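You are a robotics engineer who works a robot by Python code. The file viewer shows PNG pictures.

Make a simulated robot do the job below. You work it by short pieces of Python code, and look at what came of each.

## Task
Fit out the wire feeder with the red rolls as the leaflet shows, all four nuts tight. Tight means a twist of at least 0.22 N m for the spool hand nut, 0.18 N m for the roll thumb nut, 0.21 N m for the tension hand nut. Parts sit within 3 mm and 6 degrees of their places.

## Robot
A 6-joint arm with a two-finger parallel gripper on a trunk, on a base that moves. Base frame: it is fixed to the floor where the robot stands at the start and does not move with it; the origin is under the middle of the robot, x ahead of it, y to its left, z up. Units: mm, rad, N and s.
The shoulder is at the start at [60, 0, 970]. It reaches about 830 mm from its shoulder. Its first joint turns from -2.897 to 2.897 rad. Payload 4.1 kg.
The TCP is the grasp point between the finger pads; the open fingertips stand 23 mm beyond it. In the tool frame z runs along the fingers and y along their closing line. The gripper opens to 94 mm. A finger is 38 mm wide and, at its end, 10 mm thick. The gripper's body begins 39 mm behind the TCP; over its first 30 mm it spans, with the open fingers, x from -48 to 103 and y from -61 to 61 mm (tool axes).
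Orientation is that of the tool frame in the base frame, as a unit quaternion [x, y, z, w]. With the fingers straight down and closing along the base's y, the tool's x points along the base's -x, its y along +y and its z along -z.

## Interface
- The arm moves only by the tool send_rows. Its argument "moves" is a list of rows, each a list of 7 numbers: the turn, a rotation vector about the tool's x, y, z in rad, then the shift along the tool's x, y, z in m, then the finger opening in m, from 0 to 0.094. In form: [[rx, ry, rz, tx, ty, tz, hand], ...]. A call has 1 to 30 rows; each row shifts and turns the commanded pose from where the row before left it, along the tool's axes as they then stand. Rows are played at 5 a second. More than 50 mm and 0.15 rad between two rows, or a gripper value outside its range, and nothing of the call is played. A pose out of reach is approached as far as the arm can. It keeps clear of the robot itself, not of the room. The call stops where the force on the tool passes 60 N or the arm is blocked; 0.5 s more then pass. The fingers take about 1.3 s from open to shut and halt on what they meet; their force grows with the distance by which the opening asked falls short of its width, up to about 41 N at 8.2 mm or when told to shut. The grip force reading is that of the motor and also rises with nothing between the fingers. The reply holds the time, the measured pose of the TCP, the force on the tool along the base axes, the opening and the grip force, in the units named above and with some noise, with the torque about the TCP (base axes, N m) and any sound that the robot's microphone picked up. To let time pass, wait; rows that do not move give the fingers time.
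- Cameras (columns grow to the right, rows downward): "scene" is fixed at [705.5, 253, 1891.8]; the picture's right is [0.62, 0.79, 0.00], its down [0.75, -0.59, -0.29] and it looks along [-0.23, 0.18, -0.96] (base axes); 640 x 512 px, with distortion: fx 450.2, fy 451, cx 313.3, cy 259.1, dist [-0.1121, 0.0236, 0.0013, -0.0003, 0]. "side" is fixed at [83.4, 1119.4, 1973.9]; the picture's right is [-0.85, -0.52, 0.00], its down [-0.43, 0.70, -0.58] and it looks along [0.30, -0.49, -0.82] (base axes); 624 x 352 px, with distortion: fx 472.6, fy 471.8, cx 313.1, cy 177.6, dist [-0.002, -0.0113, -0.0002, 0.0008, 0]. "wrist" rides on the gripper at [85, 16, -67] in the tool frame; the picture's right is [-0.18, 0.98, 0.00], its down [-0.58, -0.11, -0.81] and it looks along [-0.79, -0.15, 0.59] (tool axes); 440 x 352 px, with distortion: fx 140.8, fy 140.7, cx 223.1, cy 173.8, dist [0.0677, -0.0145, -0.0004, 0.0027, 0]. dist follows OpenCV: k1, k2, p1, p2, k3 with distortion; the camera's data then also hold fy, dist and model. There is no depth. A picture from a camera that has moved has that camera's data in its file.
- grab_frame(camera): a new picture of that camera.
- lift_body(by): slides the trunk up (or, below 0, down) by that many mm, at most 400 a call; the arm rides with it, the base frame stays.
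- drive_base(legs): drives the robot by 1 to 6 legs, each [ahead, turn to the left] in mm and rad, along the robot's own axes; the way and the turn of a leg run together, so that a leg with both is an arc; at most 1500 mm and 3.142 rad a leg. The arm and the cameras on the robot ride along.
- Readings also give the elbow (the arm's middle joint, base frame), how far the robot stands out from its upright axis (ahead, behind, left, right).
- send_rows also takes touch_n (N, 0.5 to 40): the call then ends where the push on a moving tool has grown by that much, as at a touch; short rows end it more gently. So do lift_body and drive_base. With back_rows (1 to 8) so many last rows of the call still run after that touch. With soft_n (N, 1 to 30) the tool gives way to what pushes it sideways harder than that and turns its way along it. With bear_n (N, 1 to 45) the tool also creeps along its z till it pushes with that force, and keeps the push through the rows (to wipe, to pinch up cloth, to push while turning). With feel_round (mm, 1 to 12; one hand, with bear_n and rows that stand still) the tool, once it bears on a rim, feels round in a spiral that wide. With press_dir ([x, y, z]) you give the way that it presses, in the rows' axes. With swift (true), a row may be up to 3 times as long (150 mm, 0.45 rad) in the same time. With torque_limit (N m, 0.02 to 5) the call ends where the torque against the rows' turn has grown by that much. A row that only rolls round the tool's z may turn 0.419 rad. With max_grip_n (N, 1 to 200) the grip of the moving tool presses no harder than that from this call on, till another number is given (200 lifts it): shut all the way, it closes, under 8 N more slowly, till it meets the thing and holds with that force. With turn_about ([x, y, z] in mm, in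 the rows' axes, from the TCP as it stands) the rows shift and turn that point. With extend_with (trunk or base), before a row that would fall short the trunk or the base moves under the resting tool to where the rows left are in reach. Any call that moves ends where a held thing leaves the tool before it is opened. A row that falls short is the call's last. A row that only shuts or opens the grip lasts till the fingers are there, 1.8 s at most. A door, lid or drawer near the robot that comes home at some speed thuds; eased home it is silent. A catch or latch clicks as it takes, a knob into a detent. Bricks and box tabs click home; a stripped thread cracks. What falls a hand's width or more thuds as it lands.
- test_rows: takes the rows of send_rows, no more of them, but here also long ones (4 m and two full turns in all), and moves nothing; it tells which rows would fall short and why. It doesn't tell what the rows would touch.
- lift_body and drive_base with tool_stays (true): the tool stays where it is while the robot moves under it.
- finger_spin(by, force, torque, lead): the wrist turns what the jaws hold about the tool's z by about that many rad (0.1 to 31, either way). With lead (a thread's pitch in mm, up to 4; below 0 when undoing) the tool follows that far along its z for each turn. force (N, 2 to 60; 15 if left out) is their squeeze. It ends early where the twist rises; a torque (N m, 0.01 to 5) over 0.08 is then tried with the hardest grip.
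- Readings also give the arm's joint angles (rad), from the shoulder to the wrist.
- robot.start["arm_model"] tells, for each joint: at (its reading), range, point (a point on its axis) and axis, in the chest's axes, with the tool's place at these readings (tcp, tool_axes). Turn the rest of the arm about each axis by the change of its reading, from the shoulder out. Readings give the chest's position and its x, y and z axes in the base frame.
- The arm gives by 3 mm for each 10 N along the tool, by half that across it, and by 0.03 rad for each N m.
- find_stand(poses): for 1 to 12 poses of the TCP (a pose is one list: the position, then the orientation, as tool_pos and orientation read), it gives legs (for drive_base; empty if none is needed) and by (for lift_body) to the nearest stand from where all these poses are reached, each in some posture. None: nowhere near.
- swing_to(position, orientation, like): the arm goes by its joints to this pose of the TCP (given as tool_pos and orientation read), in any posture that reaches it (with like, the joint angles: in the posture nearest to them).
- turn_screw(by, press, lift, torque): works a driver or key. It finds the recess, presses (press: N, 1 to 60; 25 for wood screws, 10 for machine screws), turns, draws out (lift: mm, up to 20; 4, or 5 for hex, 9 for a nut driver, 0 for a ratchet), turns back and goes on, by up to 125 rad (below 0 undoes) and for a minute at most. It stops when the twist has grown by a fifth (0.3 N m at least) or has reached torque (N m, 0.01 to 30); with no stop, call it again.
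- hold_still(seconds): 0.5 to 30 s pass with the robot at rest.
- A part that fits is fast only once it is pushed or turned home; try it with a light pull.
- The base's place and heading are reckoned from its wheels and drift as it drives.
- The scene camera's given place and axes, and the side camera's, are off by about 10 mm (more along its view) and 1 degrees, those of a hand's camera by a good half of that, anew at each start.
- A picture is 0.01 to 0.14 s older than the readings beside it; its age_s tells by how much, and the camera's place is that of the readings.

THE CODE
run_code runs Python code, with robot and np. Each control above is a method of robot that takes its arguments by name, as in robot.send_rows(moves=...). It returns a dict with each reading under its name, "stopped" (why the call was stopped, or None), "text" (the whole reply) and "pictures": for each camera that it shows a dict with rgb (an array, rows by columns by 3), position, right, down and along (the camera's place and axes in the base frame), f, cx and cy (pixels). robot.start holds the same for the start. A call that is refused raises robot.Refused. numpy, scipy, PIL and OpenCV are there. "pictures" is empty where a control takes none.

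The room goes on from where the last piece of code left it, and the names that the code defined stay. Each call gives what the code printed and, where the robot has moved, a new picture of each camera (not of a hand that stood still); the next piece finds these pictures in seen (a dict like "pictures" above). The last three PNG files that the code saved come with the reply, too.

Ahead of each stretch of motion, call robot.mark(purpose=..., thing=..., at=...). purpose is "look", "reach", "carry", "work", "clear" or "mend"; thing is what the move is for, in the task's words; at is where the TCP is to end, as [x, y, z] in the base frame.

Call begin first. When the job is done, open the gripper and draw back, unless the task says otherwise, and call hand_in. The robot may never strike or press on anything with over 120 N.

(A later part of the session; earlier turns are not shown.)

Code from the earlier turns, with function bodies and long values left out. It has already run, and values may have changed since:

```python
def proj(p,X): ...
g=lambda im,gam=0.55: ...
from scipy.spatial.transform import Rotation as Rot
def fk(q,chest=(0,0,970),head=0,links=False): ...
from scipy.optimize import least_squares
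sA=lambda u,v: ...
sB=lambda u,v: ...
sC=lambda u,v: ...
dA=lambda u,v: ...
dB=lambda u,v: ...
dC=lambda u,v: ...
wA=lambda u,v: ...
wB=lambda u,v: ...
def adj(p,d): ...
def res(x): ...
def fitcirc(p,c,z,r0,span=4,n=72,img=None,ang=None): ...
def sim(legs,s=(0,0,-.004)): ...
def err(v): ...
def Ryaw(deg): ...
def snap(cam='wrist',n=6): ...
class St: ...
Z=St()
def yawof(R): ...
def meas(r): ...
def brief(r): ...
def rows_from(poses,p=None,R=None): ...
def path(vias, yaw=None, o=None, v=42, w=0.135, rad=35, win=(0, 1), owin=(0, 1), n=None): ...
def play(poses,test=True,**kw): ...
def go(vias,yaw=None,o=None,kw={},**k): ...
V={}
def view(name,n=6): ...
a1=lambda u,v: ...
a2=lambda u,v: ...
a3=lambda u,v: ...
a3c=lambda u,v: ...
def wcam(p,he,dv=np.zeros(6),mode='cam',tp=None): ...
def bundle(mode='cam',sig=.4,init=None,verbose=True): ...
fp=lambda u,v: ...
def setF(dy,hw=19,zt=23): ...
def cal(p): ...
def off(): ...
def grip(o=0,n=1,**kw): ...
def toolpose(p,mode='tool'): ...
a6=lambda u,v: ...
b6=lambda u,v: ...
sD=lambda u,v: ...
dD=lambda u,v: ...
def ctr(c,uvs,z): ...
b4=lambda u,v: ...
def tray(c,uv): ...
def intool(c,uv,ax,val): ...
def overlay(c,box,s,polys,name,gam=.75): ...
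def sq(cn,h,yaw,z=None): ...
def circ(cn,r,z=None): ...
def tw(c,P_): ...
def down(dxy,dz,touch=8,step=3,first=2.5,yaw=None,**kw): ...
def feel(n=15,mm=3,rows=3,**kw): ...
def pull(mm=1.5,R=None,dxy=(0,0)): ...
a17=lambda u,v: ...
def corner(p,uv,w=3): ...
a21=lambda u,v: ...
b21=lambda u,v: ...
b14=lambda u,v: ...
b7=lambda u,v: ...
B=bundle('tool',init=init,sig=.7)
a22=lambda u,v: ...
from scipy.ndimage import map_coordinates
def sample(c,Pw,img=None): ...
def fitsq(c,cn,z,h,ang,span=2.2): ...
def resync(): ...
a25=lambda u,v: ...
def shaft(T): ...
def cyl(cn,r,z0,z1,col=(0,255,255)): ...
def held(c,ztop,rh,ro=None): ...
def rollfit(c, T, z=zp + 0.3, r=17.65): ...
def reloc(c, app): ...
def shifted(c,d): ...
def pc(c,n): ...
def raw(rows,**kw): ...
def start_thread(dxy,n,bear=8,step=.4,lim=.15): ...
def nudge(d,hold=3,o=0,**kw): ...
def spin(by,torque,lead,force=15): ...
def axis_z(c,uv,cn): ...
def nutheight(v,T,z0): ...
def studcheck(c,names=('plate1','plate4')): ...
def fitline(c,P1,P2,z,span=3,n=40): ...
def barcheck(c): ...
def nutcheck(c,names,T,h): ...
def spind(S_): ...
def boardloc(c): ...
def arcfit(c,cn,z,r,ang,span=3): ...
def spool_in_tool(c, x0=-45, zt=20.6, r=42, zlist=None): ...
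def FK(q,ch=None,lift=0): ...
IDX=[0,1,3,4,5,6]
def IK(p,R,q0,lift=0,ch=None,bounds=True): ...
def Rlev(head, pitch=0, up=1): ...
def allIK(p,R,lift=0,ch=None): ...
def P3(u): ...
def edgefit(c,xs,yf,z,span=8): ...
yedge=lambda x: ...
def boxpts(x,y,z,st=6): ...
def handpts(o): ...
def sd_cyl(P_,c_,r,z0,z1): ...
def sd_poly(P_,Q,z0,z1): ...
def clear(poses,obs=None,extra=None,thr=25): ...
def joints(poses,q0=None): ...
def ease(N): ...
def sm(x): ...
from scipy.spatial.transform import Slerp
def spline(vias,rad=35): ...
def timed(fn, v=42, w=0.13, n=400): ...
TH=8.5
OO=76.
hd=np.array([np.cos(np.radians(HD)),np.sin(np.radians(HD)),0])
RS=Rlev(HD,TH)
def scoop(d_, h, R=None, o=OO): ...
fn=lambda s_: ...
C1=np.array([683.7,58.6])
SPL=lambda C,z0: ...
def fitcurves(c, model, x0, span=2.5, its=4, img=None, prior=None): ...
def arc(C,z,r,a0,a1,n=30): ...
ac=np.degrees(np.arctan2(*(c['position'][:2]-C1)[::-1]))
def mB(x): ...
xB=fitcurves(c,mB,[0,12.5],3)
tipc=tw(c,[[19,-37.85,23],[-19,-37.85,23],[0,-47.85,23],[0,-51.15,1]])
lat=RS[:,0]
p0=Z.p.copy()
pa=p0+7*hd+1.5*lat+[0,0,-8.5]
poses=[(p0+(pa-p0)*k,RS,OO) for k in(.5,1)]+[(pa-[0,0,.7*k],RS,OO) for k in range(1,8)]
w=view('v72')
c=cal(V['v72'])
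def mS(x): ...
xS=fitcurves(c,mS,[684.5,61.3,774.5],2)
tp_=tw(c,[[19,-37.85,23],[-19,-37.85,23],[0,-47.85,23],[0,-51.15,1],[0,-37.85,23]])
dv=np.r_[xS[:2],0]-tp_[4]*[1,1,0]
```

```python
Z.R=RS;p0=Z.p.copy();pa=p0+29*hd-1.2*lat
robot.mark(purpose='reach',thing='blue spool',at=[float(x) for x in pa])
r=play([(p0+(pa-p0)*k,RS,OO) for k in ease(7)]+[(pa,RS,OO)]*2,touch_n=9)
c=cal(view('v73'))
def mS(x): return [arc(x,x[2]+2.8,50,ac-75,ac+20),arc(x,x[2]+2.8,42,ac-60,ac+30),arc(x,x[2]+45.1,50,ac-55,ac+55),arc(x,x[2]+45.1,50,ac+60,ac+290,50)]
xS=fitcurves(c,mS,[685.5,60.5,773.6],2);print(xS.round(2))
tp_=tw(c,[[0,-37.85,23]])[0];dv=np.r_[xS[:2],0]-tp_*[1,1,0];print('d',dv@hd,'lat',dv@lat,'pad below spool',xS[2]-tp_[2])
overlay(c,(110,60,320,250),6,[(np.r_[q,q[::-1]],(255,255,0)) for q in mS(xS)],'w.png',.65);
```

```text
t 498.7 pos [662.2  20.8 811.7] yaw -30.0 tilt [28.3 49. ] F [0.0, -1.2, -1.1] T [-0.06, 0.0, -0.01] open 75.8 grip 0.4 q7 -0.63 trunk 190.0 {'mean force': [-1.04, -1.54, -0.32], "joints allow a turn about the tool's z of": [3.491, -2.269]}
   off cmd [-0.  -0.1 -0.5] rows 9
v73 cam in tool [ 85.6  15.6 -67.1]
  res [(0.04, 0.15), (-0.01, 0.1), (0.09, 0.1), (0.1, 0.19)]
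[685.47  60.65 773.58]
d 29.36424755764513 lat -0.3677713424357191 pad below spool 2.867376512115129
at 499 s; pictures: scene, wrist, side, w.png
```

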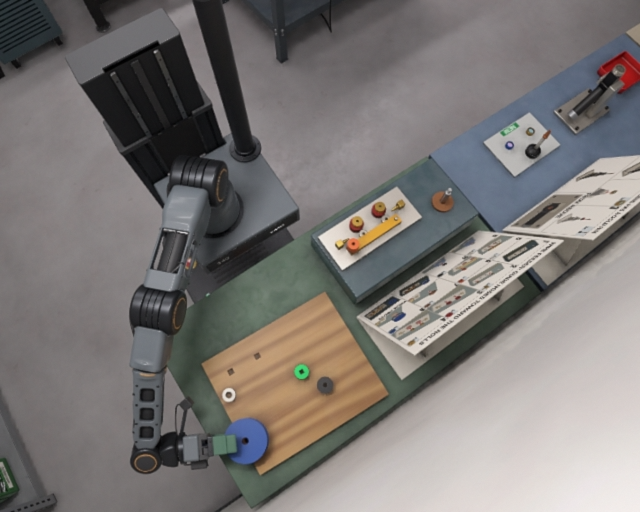

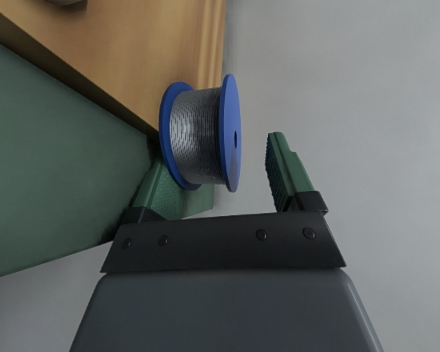

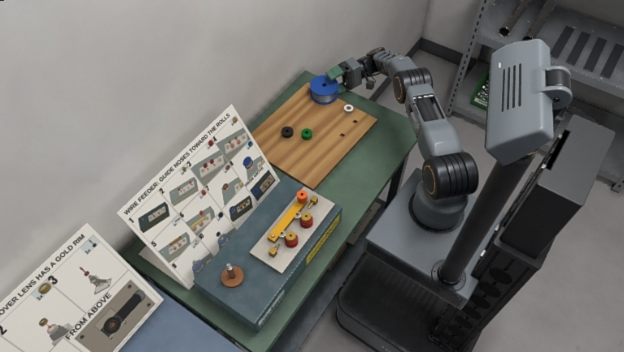

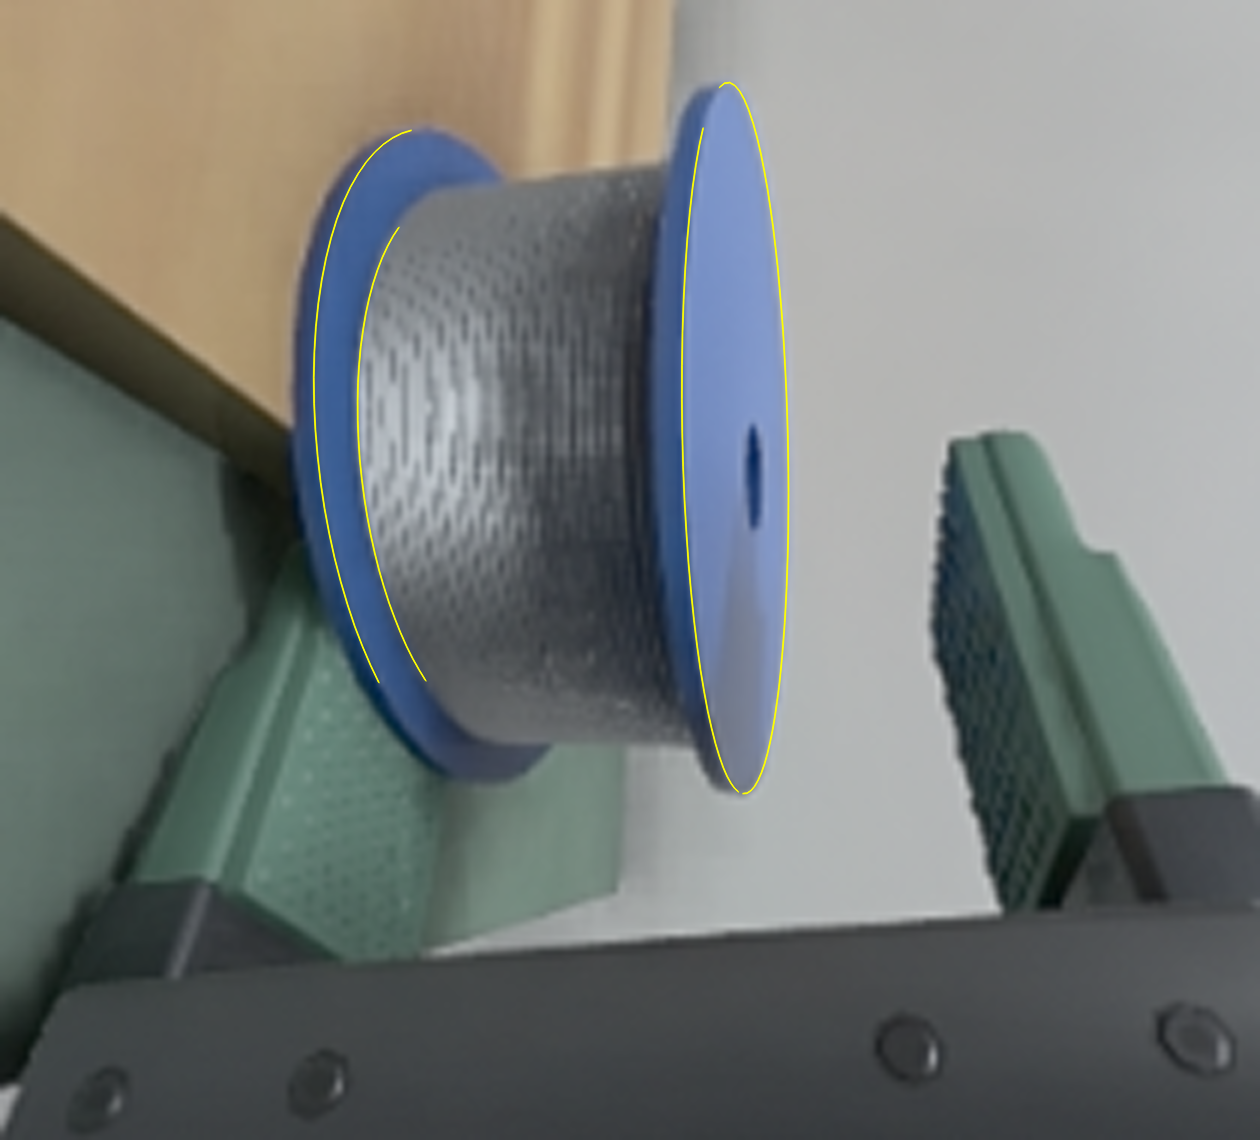

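```python
r=grip(0,1)
print('opening',r['opening'])
if 40<r['opening']<48:
    p0=Z.p.copy();pa=p0+[0,0,14]
    robot.mark(purpose='carry',thing='blue spool',at=[float(x) for x in pa])
    r=play([(p0+(pa-p0)*k,RS,0) for k in(.3,.7,1,1,1,1)])
c=cal(view('v74'))
# spool in the tool frame: centre of its underside x,y,z and tilts about tool x and z
def sframe(x): return np.array(x[:3]),Rot.from_rotvec([x[3],0,x[4]]).as_matrix()@np.array([[1,0,0],[0,0,1],[0,-1,0.]]).T.T
def mT(x,c=None):
    o=np.array(x[:3]);Rr=Rot.from_rotvec([x[3],0,x[4]]).as_matrix()
    def A(h,r,a0,a1,n=30):
        a=np.radians(np.linspace(a0,a1,n));return tw(c,np.c_[r*np.cos(a),np.full(n,h),r*np.sin(a)]@Rr.T+o)
    return [A(0,50,-52,5),A(2.8,42,-75,0),A(45,50,-52,5),A(42.2,50,-85,-20)]
overlay(c,(110,60,320,250),6,[(np.r_[q,q[::-1]],(255,255,0)) for q in mT([0,-22.5,52.5,0,0],c)],'w.png',.65);
```

```text
t 500.7 pos [662.   22.1 811.2] yaw -29.8 tilt [28.16 49.14] F [0.8, 2.2, -1.1] T [-0.07, 0.01, 0.01] open 45.1 grip 41.5 q7 -0.634 trunk 190.0 {'mean force': [-0.34, -0.42, -1.09], "joints allow a turn about the tool's z of": [3.491, -2.269]}
   off cmd [-0.2  1.2 -1. ] rows 1
opening 45.1
t 502.0 pos [663.2  22.2 826.9] yaw -30.0 tilt [28.32 49.  ] F [0.3, 0.5, -10.3] T [-0.42, 0.24, 0.0] open 45.1 grip 40.6 q7 -0.627 trunk 190.0 {'mean force': [-0.14, 0.24, -10.31], "joints allow a turn about the tool's z of": [3.491, -2.269]}
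   off cmd [1.  1.3 0.7] rows 6
v74 cam in tool [ 84.4  15.4 -69.5]
at 502 s; pictures: scene, wrist, side, w.png
```

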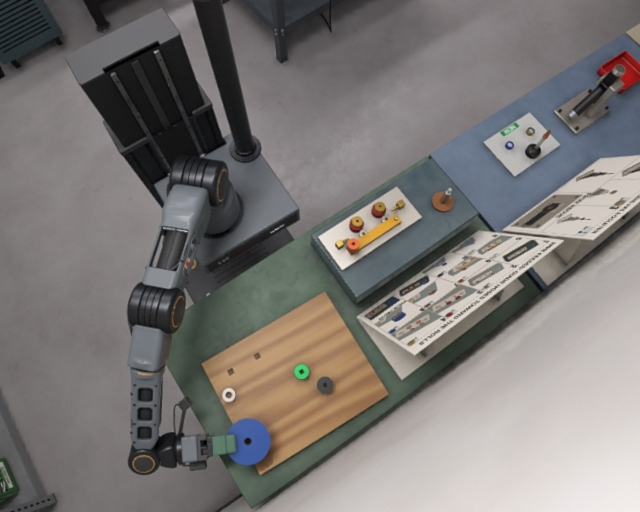

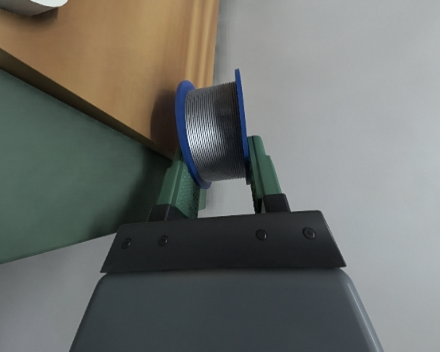

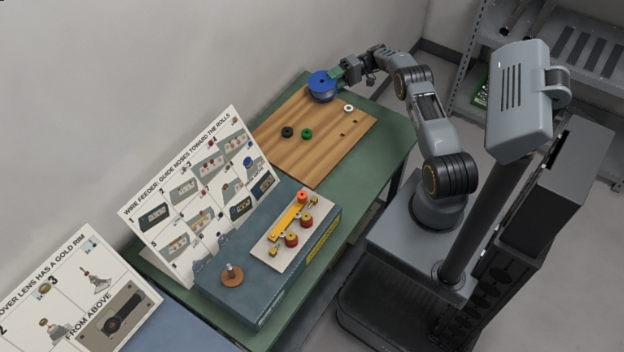

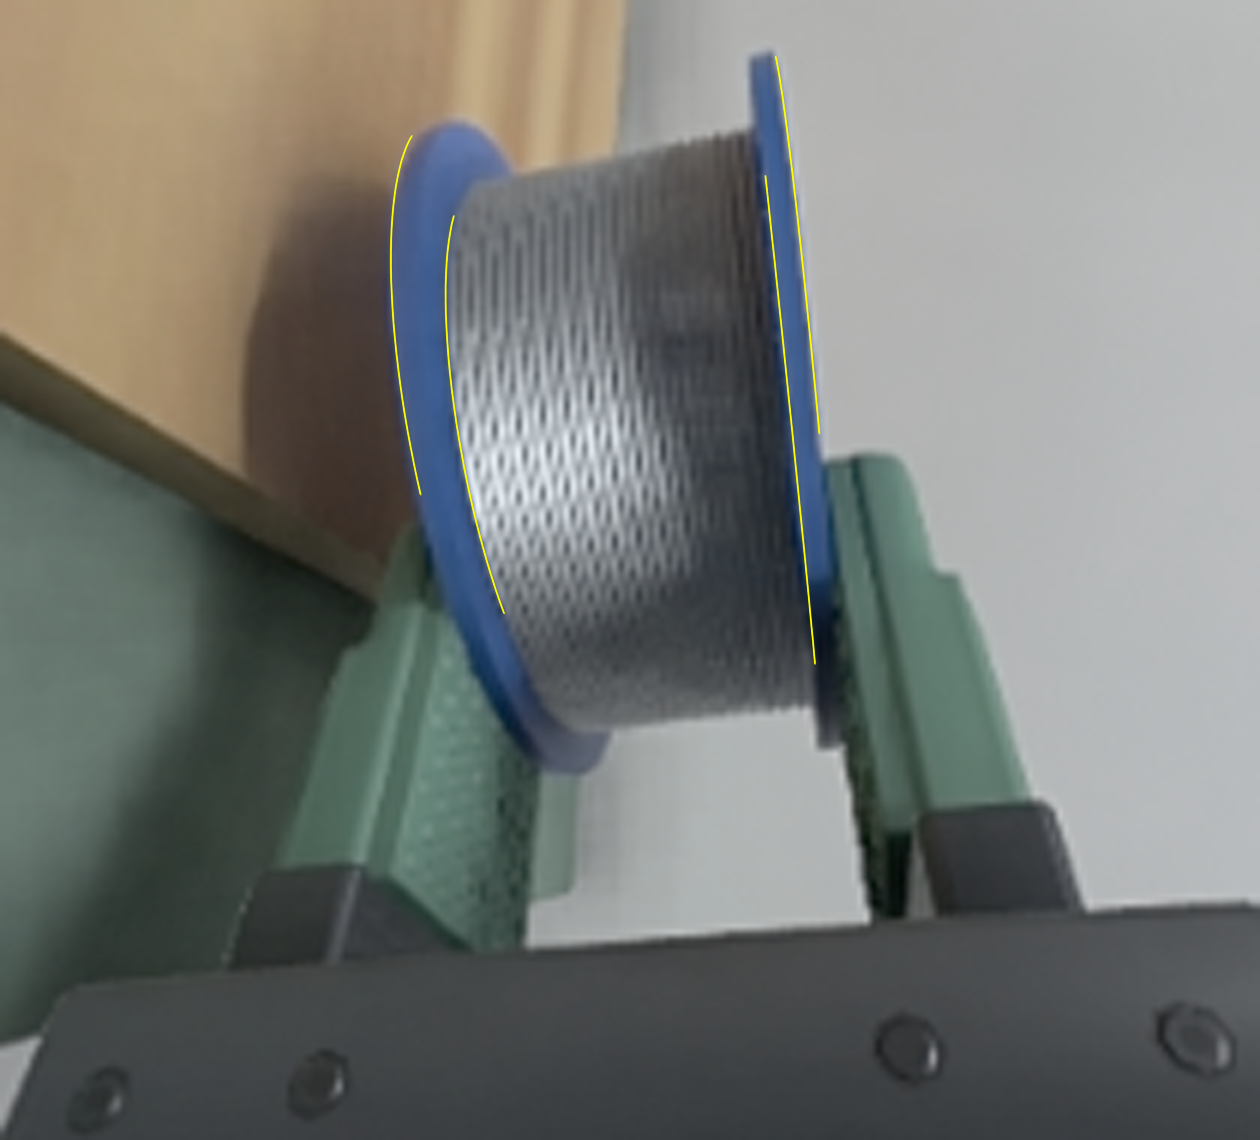

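```python
def mT(x,c):
    o=np.array(x[:3]);Rr=Rot.from_rotvec([x[3],0,x[4]]).as_matrix()
    def A(h,r,a0,a1,n=30):
        a=np.radians(np.linspace(a0,a1,n));return tw(c,np.c_[r*np.cos(a),np.full(n,h),r*np.sin(a)]@Rr.T+o)
    cc=c['T_R'].T@(c['position']-c['T_p'])-o;az=np.arctan2(cc[2],cc[0]);D=np.hypot(cc[0],cc[2])
    def Sil(sg,r,h0,h1,n):
        a=az+sg*np.arccos(r/D);return tw(c,np.c_[np.full(n,r*np.cos(a)),np.linspace(h0,h1,n),np.full(n,r*np.sin(a))]@Rr.T+o)
    return [A(0,50,-52,8),A(2.8,42,-75,0),A(45,50,-52,8),Sil(1,41.8,10,36,20),Sil(-1,41.8,12,38,20),A(2.8,50,5,35,12),A(2.8,50,-150,-122,12)]
def heldspool(c,x0=(0,-22.5,53,0,0),show=True):
    x=fitcurves(c,lambda x:mT(x,c),x0,2);print('spool in tool',x[:3].round(2),'droop,roll deg',np.degrees(x[3:]).round(2))
    if show: overlay(c,(150,50,290,210),7,[(np.r_[q,q[::-1]],(255,255,0)) for q in mT(x,c)],'w.png',.65)
    return x
xH=heldspool(c)
from scipy.interpolate import PchipInterpolator
SP=np.array([514.,801.4]);q0=np.array(Z.r['joint angles'])
pH=np.r_[SP-[53,0],958];RH=Rlev(0,0)
qH,e=IK(pH,RH,[-1.37,.76,0,1.62,1.37,-1.38,.83]);print(qH.round(2),e)
keys=[IK(Z.p,RS,q0)[0]]
for p_,R_ in(((660,45,925),Rlev(57,8)),((630,230,1030),Rlev(50,12))): keys.append(IK(np.array(p_,float),R_,keys[-1])[0])
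print(np.round(keys,2))
def wristq(az,rad,z):
    w=FK(q0)[2][1]+[rad*np.cos(np.radians(az)),rad*np.sin(np.radians(az)),0];w[2]=z
    f=lambda x:FK([x[0],x[1],0,x[2],0,0,0])[2][5]-w;x=least_squares(f,[-.5,.2,1.9]).x;return x
x=wristq(36,345,1165);qc=np.array([x[0],x[1],0,x[2],1.5,0,.07]);p_,R_,_=FK(qc);print(qc.round(2),p_.round(0),R_.round(2))
qa=IK(np.r_[SP-[50,45],1015],Rlev(9,7),qH)[0];print(qa.round(2))
```

```text
res [(-0.0, 0.2), (-0.3, 0.3), (0.1, 0.15), (0.74, 0.74), (-1.31, 1.31), (-0.41, 0.41), (-0.75, 0.75)]
spool in tool [ -0.38 -21.7   51.52] droop,roll deg [-0.41 -0.94]
[-1.38  0.75  0.    1.61  1.38 -1.39  0.81] 3.867799857353444e-10
[[ 0.75  1.33  0.    0.83  1.28  1.73 -0.63]
 [ 0.73  1.01  0.    1.14  1.33  1.68 -0.61]
 [ 0.47  0.34  0.    1.91  1.5   1.32 -0.66]]
[-0.7  -0.03  0.    2.06  1.5   0.    0.07] [ 564.  613. 1086.] [[-0.59  0.36  0.72]
 [ 0.81  0.26  0.53]
 [-0.    0.9  -0.45]]
[-1.33  0.43  0.    1.89  1.33 -1.15  0.77]
at 502 s; pictures: w.png
```

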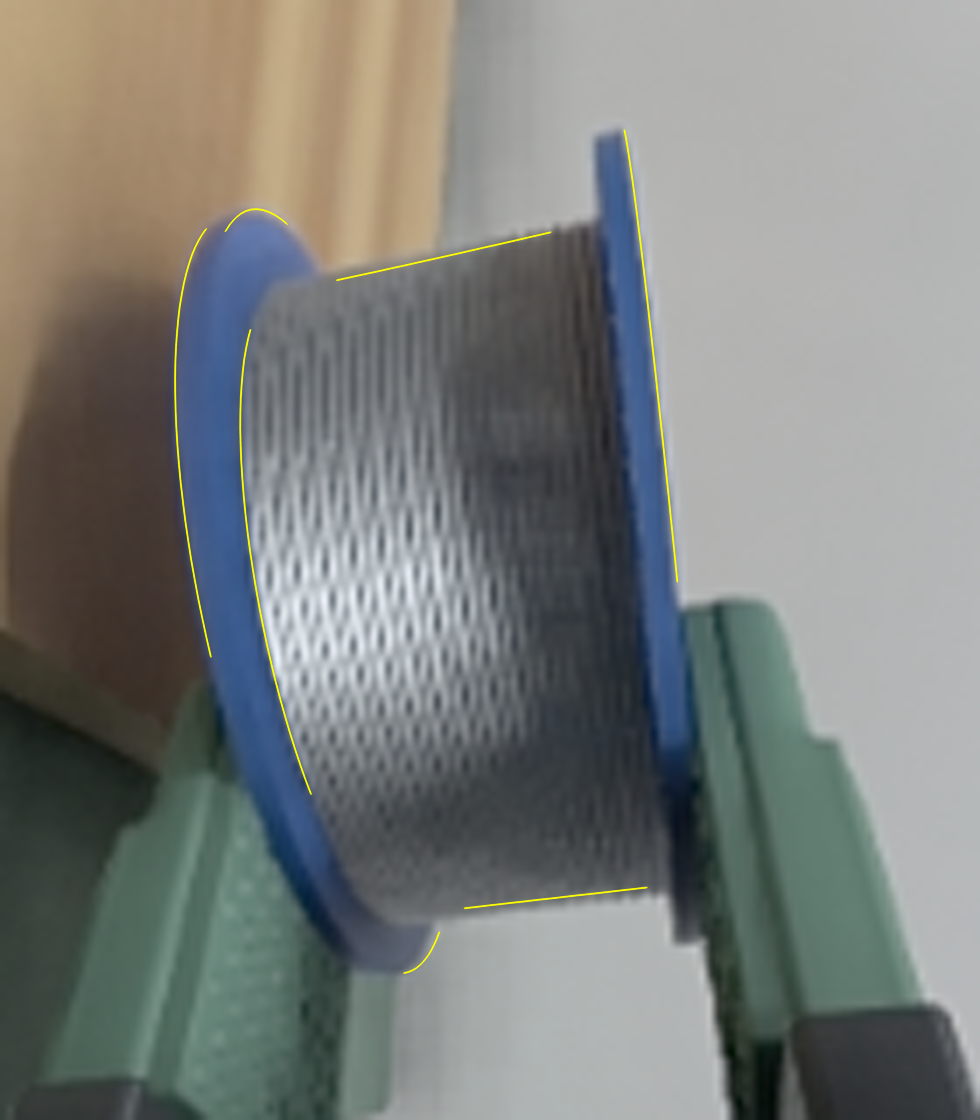

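```python
from scipy.interpolate import CubicSpline
th_=np.linspace(0,2*np.pi,36,endpoint=False)
SPP=np.vstack([np.c_[50*np.cos(th_),np.full(36,h),52.5+50*np.sin(th_)] for h in(-22.5,22.5)])
K=np.array(keys+[qc,qa,qH]);K[2,4]=1.45
Pk=[FK(q) for q in K]
tk=np.r_[0,np.cumsum([np.linalg.norm(b[0]-a[0])+120*np.linalg.norm((qb-qa_)[[0,1,3]]) for a,b,qa_,qb in zip(Pk,Pk[1:],K,K[1:])])];tk/=tk[-1]
cs=PchipInterpolator(tk,K)
def fnC(s_):
    q=cs(s_).copy();p_,R_,_=FK(q)
    roll=np.arctan2(R_[2,0],R_[2,1]);R_=R_@Rot.from_rotvec([0,0,-roll]).as_matrix()   # keep the tool's x level
    return p_,R_,0
poses=timed(fnC,v=46,w=.12,n=200);print(len(poses))
J=np.array([cs(x) for x in np.linspace(0,1,15)]);
for p_,R_,o in poses: print(p_.round(0),'head %.0f pitch %.0f'%(np.degrees(np.arctan2(R_[1,2],R_[0,2])),-np.degrees(np.arcsin(R_[2,2]))),round(R_[2,0],3))
clear([(p_,R_,45) for p_,R_,o in poses],dict(stud=lambda P_:sd_cyl(P_,SP,8,845,919.3)),extra=SPP,thr=90)
print(joints(poses).round(2))
print(robot.test_rows(moves=rows_from(poses[:30]))['text'])
```

```text
26
[662.  22. 841.] head 60 pitch 8 -0.0
[662.  27. 875.] head 59 pitch 8 0.0
[660.  43. 920.] head 57 pitch 8 -0.0
[655.  71. 959.] head 56 pitch 8 0.0
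[646. 111. 985.] head 55 pitch 8 0.0
[ 635.  156. 1002.] head 54 pitch 10 0.0
[ 625.  200. 1013.] head 53 pitch 12 0.0
[ 627.  242. 1027.] head 51 pitch 15 -0.0
[ 634.  284. 1039.] head 51 pitch 18 0.0
[ 638.  330. 1048.] head 50 pitch 21 0.0
[ 639.  376. 1056.] head 49 pitch 23 -0.0
[ 635.  423. 1063.] head 48 pitch 25 0.0
[ 626.  470. 1069.] head 47 pitch 26 -0.0
[ 613.  515. 1075.] head 45 pitch 27 0.0
[ 595.  557. 1080.] head 42 pitch 27 0.0
[ 575.  595. 1085.] head 38 pitch 27 0.0
[ 555.  627. 1085.] head 34 pitch 26 -0.0
[ 540.  654. 1075.] head 28 pitch 25 -0.0
[ 524.  680. 1064.] head 23 pitch 23 0.0
[ 507.  704. 1052.] head 18 pitch 20 0.0
[ 490.  726. 1041.] head 15 pitch 15 0.0
[ 472.  746. 1028.] head 11 pitch 10 -0.0
[ 462.  761. 1008.] head 8 pitch 6 0.0
[458. 784. 985.] head 4 pitch 2 0.0
[460. 798. 966.] head 1 pitch 0 0.0
[461. 801. 958.] head -0 pitch -0 -0.0
{('fing', 'stud'): (22.9, 25), ('held', 'leaf'): (28.4, 10), ('held', 'board'): (30.7, 0), ('fing', 'board'): (32.3, 0), ('body', 'parts'): (37.5, 24), ('body', 'bench'): (37.8, 0), ('held', 'bench'): (43.7, 0), ('held', 'stud'): (44.5, 25), ('fing', 'bench'): (45.2, 0), ('held', 'parts'): (52.9, 25), ('body', 'plate'): (54.0, 25), ('held', 'white'): (57.8, 0), ('body', 'board'): (60.1, 0), ('fing', 'parts'): (68.0, 23), ('cam', 'white'): (71.6, 0), ('wrist', 'parts'): (72.5, 25), ('wrist', 'bench'): (74.3, 0), ('cam', 'board'): (76.3, 0), ('fing', 'white'): (76.4, 0), ('body', 'white'): (79.3, 0), ('fing', 'leaf'): (81.5, 10), ('fing', 'plate'): (82.2, 25), ('wrist', 'plate'): (82.5, 25), ('held', 'plate'): (82.8, 25), ('body', 'stud'): (84.0, 25), ('cam', 'bench'): (84.8, 0), ('held', 'wall'): (89.1, 1)}
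[[ 0.75  1.29  0.87  1.29  1.73 -0.63  0.  ]
 [ 0.74  1.18  0.97  1.3   1.71 -0.62  0.  ]
 [ 0.73  1.03  1.13  1.33  1.68 -0.61  0.  ]
 [ 0.7   0.86  1.31  1.36  1.63 -0.62  0.  ]
 [ 0.66  0.7   1.51  1.39  1.57 -0.65  0.  ]
 [ 0.61  0.56  1.69  1.41  1.5  -0.68  0.  ]
 [ 0.54  0.43  1.84  1.44  1.41 -0.68  0.  ]
 [ 0.45  0.32  1.92  1.45  1.29 -0.63  0.  ]
 [ 0.34  0.25  1.96  1.46  1.17 -0.57  0.  ]
 [ 0.22  0.19  1.98  1.47  1.04 -0.49  0.  ]
 [ 0.1   0.13  2.    1.48  0.91 -0.42  0.  ]
 [-0.03  0.09  2.02  1.49  0.78 -0.34  0.  ]
 [-0.17  0.05  2.04  1.49  0.63 -0.26  0.  ]
 [-0.32  0.01  2.05  1.49  0.47 -0.17  0.  ]
 [-0.47 -0.01  2.06  1.5   0.3  -0.08  0.  ]
 [-0.62 -0.03  2.06  1.5   0.11  0.02  0.  ]
 [-0.77 -0.02  2.06  1.5  -0.1   0.12  0.  ]
 [-0.9   0.02  2.05  1.47 -0.3   0.25  0.  ]
 [-1.01  0.09  2.02  1.43 -0.5   0.39  0.  ]
 [-1.12  0.17  2.    1.4  -0.69  0.52  0.  ]
 [-1.21  0.25  1.97  1.36 -0.87  0.63  0.  ]
 [-1.29  0.35  1.93  1.34 -1.04  0.72  0.  ]
 [-1.34  0.47  1.87  1.33 -1.19  0.79  0.  ]
 [-1.37  0.62  1.74  1.35 -1.32  0.81  0.  ]
 [-1.38  0.71  1.65  1.38 -1.37  0.81  0.  ]
 [-1.38  0.75  1.61  1.38 -1.39  0.81  0.  ]]
would fall short: row 17 (row 17: the arm can't take that pose from this posture; short by 21.0 mm and 0.052 rad; another posture of the arm reaches the last pose; with extend_with the robot looks for a place from which the rows are in reach)
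at 502 s; pictures: scene, wrist, side
```

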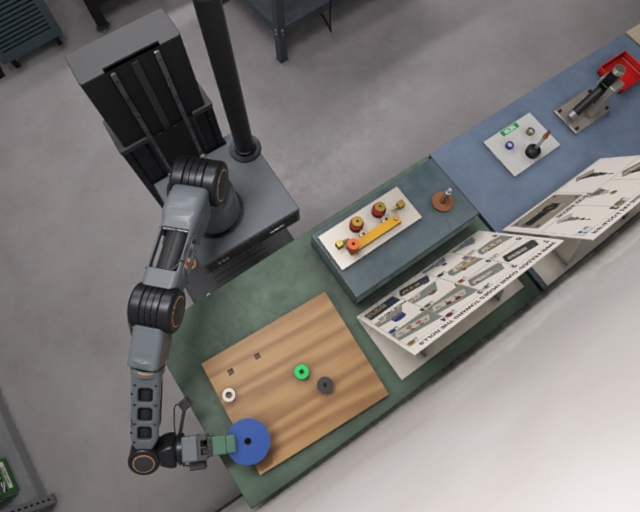

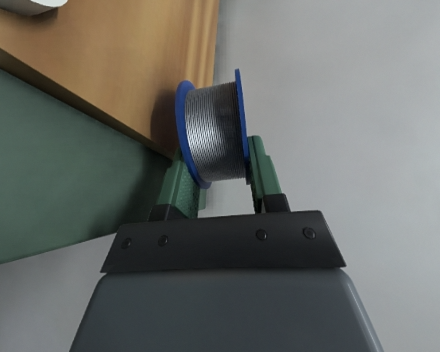

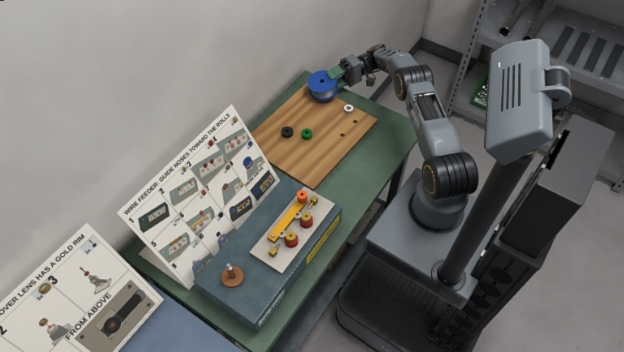

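```python
SH=FK(q0)[2][1]
def wr(p_,R_): return np.array(p_,float)-177*R_[:,2]
def pol(w): v=w-SH;return [np.degrees(np.arctan2(v[1],v[0])),np.hypot(v[0],v[1]),w[2]]
KC=np.array([pol(wr(Z.p,RS))+[60,TH],pol(wr((655,45,925),Rlev(58,8)))+[58,8],pol(wr((612,215,1020),Rlev(53,15)))+[53,15],[12,325,1175,48,33],[36,325,1200,36,40],[56,380,1150,18,29],pol(wr(np.r_[SP-[52,30],1010],Rlev(6,7)))+[6,7],pol(wr(pH,RH))+[0,0]])
tk=np.r_[0,np.cumsum([100,200,170,170,170,170,70])];tk=tk/tk[-1];cs=PchipInterpolator(tk,KC)
def fnC(s_):
    az,rad,z,h,pt=cs(s_);R_=Rlev(h,pt);return np.r_[SH[:2]+rad*np.array([np.cos(np.radians(az)),np.sin(np.radians(az))]),z]+177*R_[:,2],R_,0
S=np.linspace(0,1,121);Ps=[fnC(x) for x in S];Jq=joints(Ps)
cst=np.r_[0,np.cumsum([max(np.linalg.norm(b[0]-a[0])/47,Rot.from_matrix(a[1].T@b[1]).magnitude()/.12,np.abs(jb-ja)[:6].max()/.36) for a,b,ja,jb in zip(Ps,Ps[1:],Jq,Jq[1:])])];print(cst[-1])
for N in range(5,60):
    e=ease(N)
    if np.diff(np.r_[0,e]).max()*cst[-1]<=1.0: break
poses=[fnC(x) for x in np.interp(e*cst[-1],cst,S)];print(len(poses));Jp=joints(poses)
for (p_,R_,o),j in zip(poses,Jp): print(p_.round(0),'head %.0f pitch %.0f'%(np.degrees(np.arctan2(R_[1,2],R_[0,2])),-np.degrees(np.arcsin(R_[2,2]))),j.round(2))
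clear([(p_,R_,45) for p_,R_,o in poses],dict(stud=lambda P_:sd_cyl(P_,SP,8,845,919.3)),extra=SPP,thr=70)
if len(poses)<=30: print(robot.test_rows(moves=rows_from(poses))['text'])
```

```text
29.635445541607936
32
[662.  22. 841.] head 60 pitch 8 [ 0.75  1.29  0.87  1.29  1.73 -0.63  0.  ]
[660.  27. 872.] head 59 pitch 8 [ 0.74  1.19  0.97  1.3   1.72 -0.62  0.  ]
[656.  41. 917.] head 58 pitch 8 [ 0.73  1.04  1.12  1.31  1.7  -0.62  0.  ]
[648.  68. 953.] head 57 pitch 8 [ 0.71  0.87  1.31  1.33  1.65 -0.63  0.  ]
[637. 107. 976.] head 56 pitch 10 [ 0.68  0.71  1.51  1.34  1.58 -0.67  0.  ]
[626. 149. 993.] head 55 pitch 12 [ 0.63  0.56  1.69  1.36  1.51 -0.69  0.  ]
[ 616.  192. 1009.] head 54 pitch 14 [ 0.56  0.42  1.84  1.39  1.42 -0.68  0.  ]
[ 612.  234. 1028.] head 53 pitch 16 [ 0.48  0.3   1.94  1.41  1.32 -0.63  0.  ]
[ 614.  279. 1040.] head 52 pitch 19 [ 0.37  0.21  2.    1.42  1.2  -0.57  0.  ]
[ 614.  325. 1050.] head 51 pitch 22 [ 0.26  0.13  2.04  1.43  1.08 -0.5   0.  ]
[ 609.  371. 1058.] head 51 pitch 24 [ 0.13  0.05  2.08  1.42  0.95 -0.4   0.  ]
[ 600.  416. 1066.] head 50 pitch 27 [-0.01 -0.01  2.1   1.37  0.82 -0.28  0.  ]
[ 585.  460. 1074.] head 49 pitch 31 [-0.15 -0.07  2.11  1.29  0.68 -0.1   0.  ]
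[ 571.  503. 1079.] head 48 pitch 34 [-0.31 -0.11  2.1   1.13  0.53  0.15  0.  ]
[ 559.  537. 1083.] head 45 pitch 36 [-0.45 -0.12  2.08  0.86  0.42  0.51  0.  ]
[ 549.  557. 1085.] head 42 pitch 38 [-0.55 -0.12  2.07  0.58  0.37  0.86  0.  ]
[ 539.  573. 1086.] head 39 pitch 40 [-0.62 -0.13  2.06  0.29  0.35  1.22  0.  ]
[ 529.  588. 1086.] head 36 pitch 40 [-0.7  -0.13  2.05 -0.01  0.34  1.58  0.  ]
[ 522.  603. 1085.] head 33 pitch 39 [-0.77 -0.11  2.05 -0.3   0.34  1.94  0.  ]
[ 521.  618. 1082.] head 30 pitch 38 [-0.83 -0.08  2.04 -0.6   0.35  2.29  0.  ]
[ 521.  635. 1078.] head 26 pitch 36 [-0.9  -0.04  2.02 -0.9   0.38  2.65  0.  ]
[ 521.  657. 1071.] head 22 pitch 33 [-0.97  0.03  1.99 -1.18  0.47  3.    0.89]
[ 513.  686. 1062.] head 17 pitch 28 [-1.04  0.11  1.89 -1.14  0.6   3.   24.88]
[ 498.  715. 1051.] head 13 pitch 22 [-1.12  0.19  1.79 -1.13  0.71  3.   50.91]
[ 481.  740. 1038.] head 11 pitch 16 [-1.2   0.28  1.7  -1.15  0.83  3.   76.35]
[ 466.  762. 1021.] head 8 pitch 10 [ -1.27   0.39   1.59  -1.19   0.97   3.   100.27]
[460. 783. 993.] head 4 pitch 4 [ -1.33   0.58   1.4   -1.24   1.15   3.   121.33]
[460. 798. 965.] head 1 pitch 1 [ -1.36   0.84   1.11  -1.3    1.36   3.   131.78]
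[460. 799. 963.] head 0 pitch 0 [ -1.37   0.88   1.06  -1.31   1.4    3.   132.29]
[461. 800. 960.] head 0 pitch 0 [ -1.37   0.97   0.94  -1.33   1.46   3.   132.65]
[461. 801. 959.] head 0 pitch 0 [ -1.39   1.54   0.03  -1.52   1.69   3.   116.44]
[461. 801. 958.] head 0 pitch -0 [ -1.39   1.54   0.03  -1.52   1.69   3.   116.17]
{('fing', 'stud'): (22.9, 31), ('held', 'board'): (30.0, 0), ('fing', 'board'): (31.7, 0), ('body', 'bench'): (37.1, 0), ('body', 'parts'): (37.9, 27), ('held', 'bench'): (43.0, 0), ('held', 'stud'): (44.5, 28), ('fing', 'bench'): (44.6, 0), ('held', 'parts'): (52.9, 31), ('body', 'plate'): (54.0, 31), ('held', 'leaf'): (55.3, 9), ('held', 'white'): (56.9, 0), ('body', 'board'): (59.8, 0)}
at 502 s; pictures: none, as the robot has not moved
```

```python
pH=np.r_[SP-[52,0],980];qH,e=IK(pH,RH,qH)
KC=np.array([pol(wr(Z.p,RS))+[60,TH],pol(wr((655,45,925),Rlev(58,8)))+[58,8],pol(wr((612,215,1020),Rlev(55,13)))+[55,13],[16,325,1150,52,24]])
tk=np.r_[0,np.cumsum([100,200,270])];tk=tk/tk[-1];cs=PchipInterpolator(tk,KC)
poses=timed(fnC,v=38,w=.1,n=200);Jp=joints(poses);print(len(poses),poses[-1][0].round(0),Jp[-1].round(2),qH.round(2))
ob=dict(stud=lambda P_:sd_cyl(P_,SP,8,845,919.3))
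clear([(p_,R_,45) for p_,R_,o in poses[2:]],ob,extra=SPP,thr=90)
print(robot.test_rows(moves=rows_from(poses))['text'])
qa=np.zeros(7);qa[IDX]=Jp[-1][:6];sw=[FK(qa+(qH-qa)*t)[:2]+(45,) for t in np.linspace(0,1,16)]
for p_,R_,o in sw: print(p_.round(0),'head %.0f pitch %.0f roll %.0f'%(np.degrees(np.arctan2(R_[1,2],R_[0,2])),-np.degrees(np.arcsin(R_[2,2])),np.degrees(np.arcsin(R_[2,0]))))
clear(sw,ob,extra=SPP,thr=110)
```

```text
18 [ 568.  534. 1078.] [-0.35 -0.07  2.16  1.58  0.57 -0.3   0.  ] [-1.38  0.71  0.    1.61  1.39 -1.38  0.77]
{('held', 'leaf'): (54.8, 9)}
every row is in reach
[ 568.  534. 1078.] head 52 pitch 24 roll -0
[ 580.  550. 1063.] head 48 pitch 27 roll 1
[ 589.  567. 1049.] head 44 pitch 30 roll 0
[ 596.  584. 1036.] head 40 pitch 32 roll -0
[ 601.  602. 1024.] head 35 pitch 33 roll -1
[ 604.  620. 1014.] head 30 pitch 34 roll -2
[ 604.  639. 1005.] head 25 pitch 33 roll -4
[601. 658. 997.] head 20 pitch 32 roll -5
[595. 677. 991.] head 16 pitch 30 roll -6
[586. 696. 986.] head 12 pitch 27 roll -7
[574. 716. 983.] head 9 pitch 24 roll -8
[559. 735. 981.] head 6 pitch 20 roll -7
[540. 753. 980.] head 4 pitch 15 roll -6
[518. 771. 979.] head 2 pitch 10 roll -5
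[492. 787. 979.] head 1 pitch 5 roll -3
[462. 801. 980.] head -0 pitch -0 roll -0
{('fing', 'stud'): (24.3, 13), ('held', 'leaf'): (30.4, 7), ('held', 'stud'): (32.6, 13), ('body', 'stud'): (37.0, 12), ('body', 'parts'): (40.0, 13), ('fing', 'parts'): (51.9, 12), ('held', 'parts'): (61.0, 14), ('cam', 'stud'): (64.8, 11), ('wrist', 'parts'): (65.3, 13), ('body', 'plate'): (74.7, 15), ('fing', 'plate'): (90.8, 12), ('wrist', 'plate'): (98.0, 14), ('wrist', 'stud'): (98.9, 12), ('held', 'plate'): (100.5, 14), ('fing', 'leaf'): (101.4, 7), ('cam', 'parts'): (103.1, 9)}
at 502 s; pictures: scene, wrist, side
```

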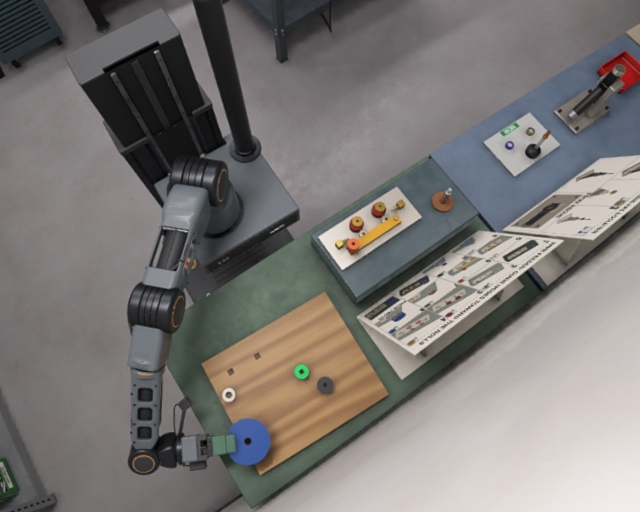

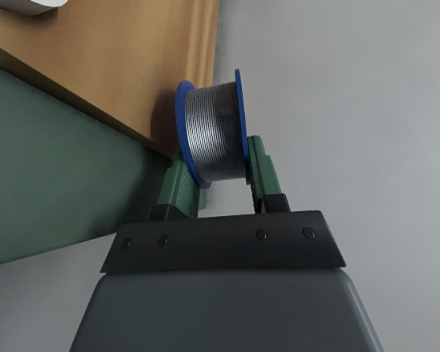

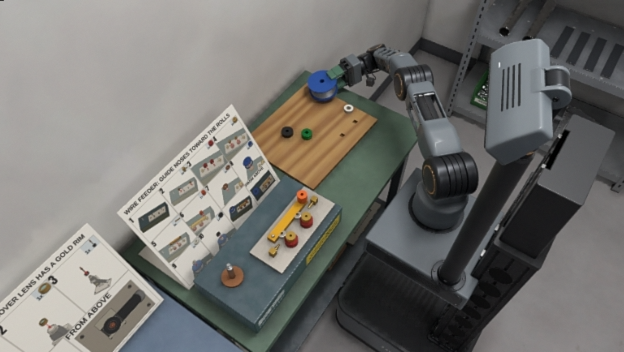

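```python
robot.mark(purpose='carry',thing='blue spool',at=[462.,801.,880.])
r=play(poses);print(r['joint angles'])
c=cal(view('v75'));xH2=heldspool(c)
qa=np.array(r['joint angles']);qb=np.array([-1.1,.13,0,2.0,1.42,-.62,.48]);pb,Rb,_=FK(qb)
Rb=Rlev(np.degrees(np.arctan2(Rb[1,2],Rb[0,2])),-np.degrees(np.arcsin(Rb[2,2])));qb,e=IK(pb,Rb,qb);print(qb.round(2),pb.round(0))
sw=[FK(qa+(qb-qa)*t)[:2]+(45,) for t in np.linspace(0,1,9)]
for p_,R_,o in sw: print(p_.round(0),'head %.0f pitch %.0f roll %.0f'%(np.degrees(np.arctan2(R_[1,2],R_[0,2])),-np.degrees(np.arcsin(R_[2,2])),np.degrees(np.arcsin(R_[2,0]))))
clear(sw,ob,extra=SPP,thr=140)
```

```text
t 506.1 pos [ 571.2  534.3 1077.5] yaw -38.2 tilt [32.24 41.13] F [-0.4, 0.4, -10.6] T [-0.39, 0.3, 0.02] open 45.1 grip 40.9 q7 -0.29 trunk 190.0 {"joints allow a turn about the tool's z of": [3.316, -2.618]}
   off cmd [ 2.9  0.6 -0.5] rows 18
[-0.346, -0.065, 0.0, 2.145, 1.574, 0.569, -0.29]
v75 cam in tool [ 84.2  16.8 -67.8]
  res [(-0.1, 0.18), (-0.28, 0.28), (0.21, 0.21), (0.78, 0.78), (-1.32, 1.32), (-0.45, 0.65), (-0.3, 0.3)]
spool in tool [ -0.43 -22.07  51.84] droop,roll deg [-0.21 -0.42]
[-1.1   0.13  0.    2.    1.42 -0.62  0.46] [ 508.  705. 1063.]
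[ 572.  535. 1078.] head 52 pitch 24 roll 0
[ 573.  558. 1068.] head 48 pitch 27 roll 1
[ 572.  580. 1059.] head 44 pitch 29 roll 1
[ 569.  602. 1053.] head 40 pitch 30 roll 0
[ 563.  623. 1050.] head 36 pitch 31 roll -0
[ 554.  645. 1050.] head 31 pitch 30 roll -1
[ 542.  665. 1052.] head 27 pitch 28 roll -1
[ 527.  686. 1056.] head 24 pitch 25 roll -1
[ 508.  705. 1063.] head 21 pitch 21 roll -0
{('held', 'leaf'): (90.8, 3), ('held', 'stud'): (104.0, 8), ('held', 'parts'): (114.9, 6), ('fing', 'parts'): (115.3, 6), ('body', 'parts'): (122.7, 6), ('fing', 'stud'): (124.8, 8)}
at 506 s; pictures: scene, wrist, side, w.png
```

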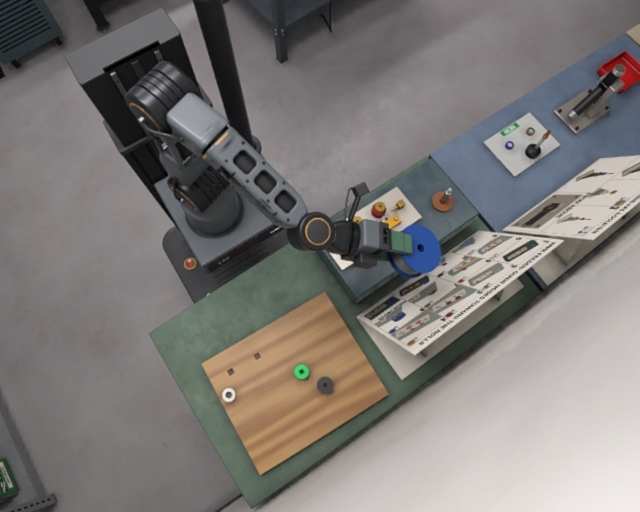

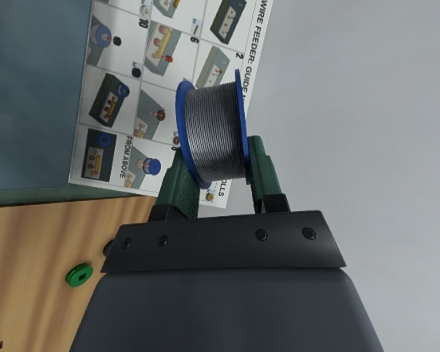

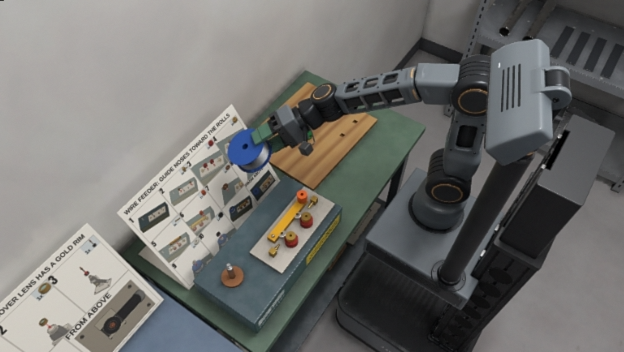

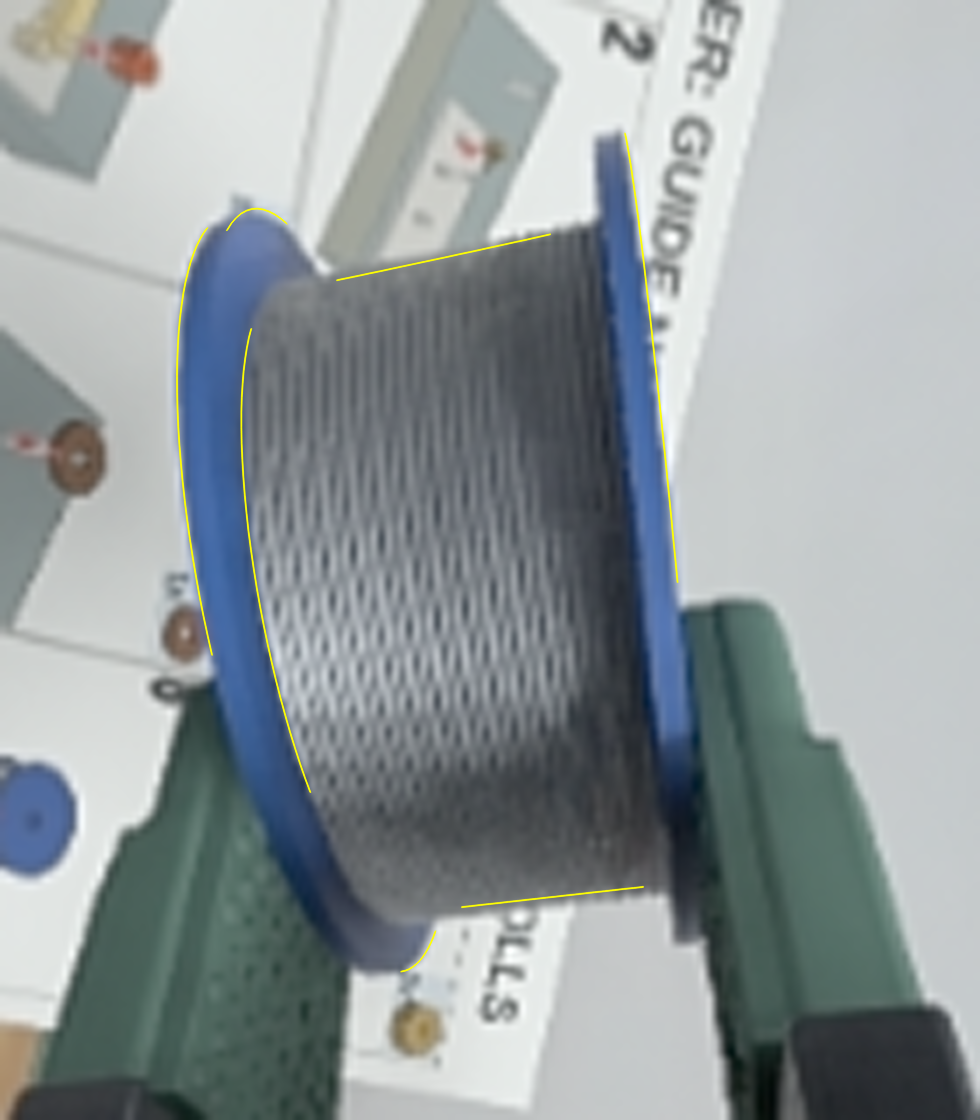

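```python
t0=Z.r['time']
r=robot.swing_to(position=[float(x) for x in pb],orientation=[float(x) for x in Rot.from_matrix(Rb).as_quat()],like=[float(x) for x in qb]);Z.r=r;Z.p,Z.R=pb.copy(),Rb.copy();brief(r);print(r['joint angles'],r['time']-t0)
ok=np.abs(np.array(r['joint angles'])-qb).max()<.15 and r['wrist_force'][2]<-8 and not r['stopped']
if ok:
    pH=np.r_[SP-[52,0],954]
    sp_=spline([pb,np.r_[SP-[52,18],1012],pH+[0,0,22],pH],40);sl=Slerp([0,1],Rot.from_matrix([Rb,RH]))
    poses=timed(lambda s_:(sp_(s_),sl(min(1,s_/.8)).as_matrix(),0),v=30,w=.09)
    clear([(p_,R_,45) for p_,R_,o in poses],ob,extra=SPP,thr=50)
    r=play(poses+[poses[-1]]*2);print(r['joint angles'],'rot err',np.degrees(Rot.from_matrix(meas(r)[1]@RH.T).as_rotvec()).round(2))
    c=cal(view('v76'));xH2=heldspool(c,show=False)
    s=snap('scene',8);cS=dict(B.c['S'],rgbf=s['rgbf'],rgb=s['rgb']);d=snap('side',8);cD=dict(B.c['D'],rgbf=d['rgbf'],rgb=d['rgb'])
    overlay(c,(20,30,300,230),5,[],'w.png',.7)
    overlay(cS,(380,130,500,250),8,[],'s.png');overlay(cD,(170,210,320,330),8,[],'d.png')
```

```text
Traceback (most recent call last):
  File "code120", line 3, in <module>
    r=robot.swing_to(position=[float(x) for x in pb],orientation=[float(x) for x in Rot.from_matrix(Rb).as_quat()],like=[float(x) for x in qb]);Z.r=r;Z.p,Z.R=pb.copy(),Rb.copy();brief(r);print(r['joint angles'],r['time']-t0)
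Refused: it found no way there; nothing moved
at 506 s; pictures: scene, wrist, side
```

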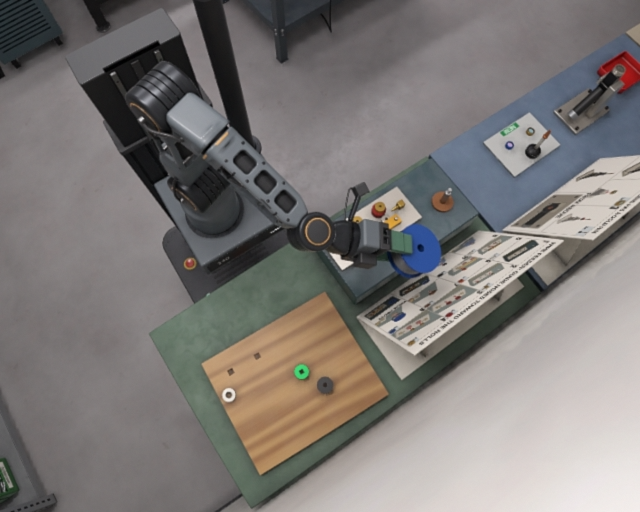

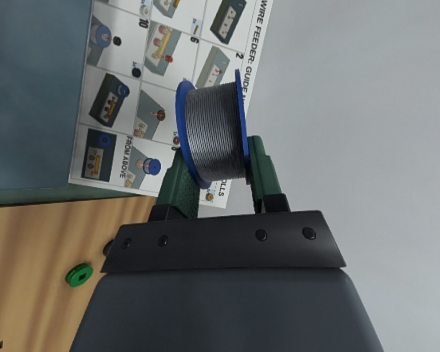

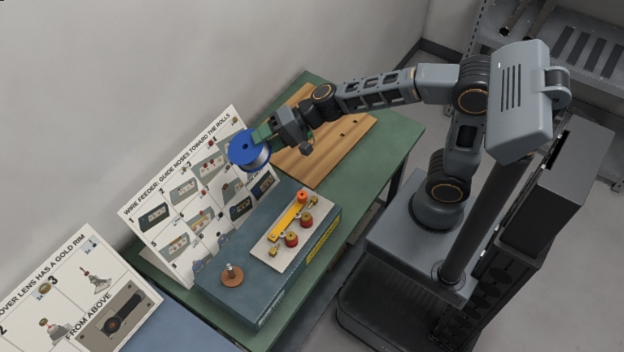

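```python
def pose7(p_,R_): return [float(x) for x in np.r_[p_,Rot.from_matrix(R_).as_quat()]]
print(Z.p,np.round(Z.R,2))
for t in np.linspace(0,1,5):
    p_,R_,_=FK(qa+(qb-qa)*t);print(round(t,2),robot.find_stand(poses=[pose7(p_,R_)])['text'])
for p_,R_ in((np.r_[SP-[52,0],954],RH),(np.r_[SP-[52,0],885],RH),(np.r_[SP-[52,18],1012],Rlev(8,8))):
    print(robot.find_stand(poses=[pose7(p_,R_)])['text'])
print(robot.test_rows(moves=rows_from([(pb,Rb,0)]))['text'])
```

```text
[ 568.31107091  533.66550572 1078.00761418] [[-0.79  0.25  0.56]
 [ 0.62  0.32  0.72]
 [ 0.    0.91 -0.41]]
0.0 legs: []
by: 0.0
0.25 legs: []
by: 0.0
0.5 legs: []
by: 0.0
0.75 legs: []
by: 0.0
1.0 legs: []
by: 0.0
legs: []
by: 0.0
legs: []
by: 0.0
legs: []
by: 0.0
would fall short: row 1 (row 1: joint 4 at its end (1 is at the shoulder); short by 102.0 mm and 0.314 rad; another posture of the arm reaches the last pose; with extend_with the robot looks for a place from which the rows are in reach)
at 506 s; pictures: scene, wrist, side
```

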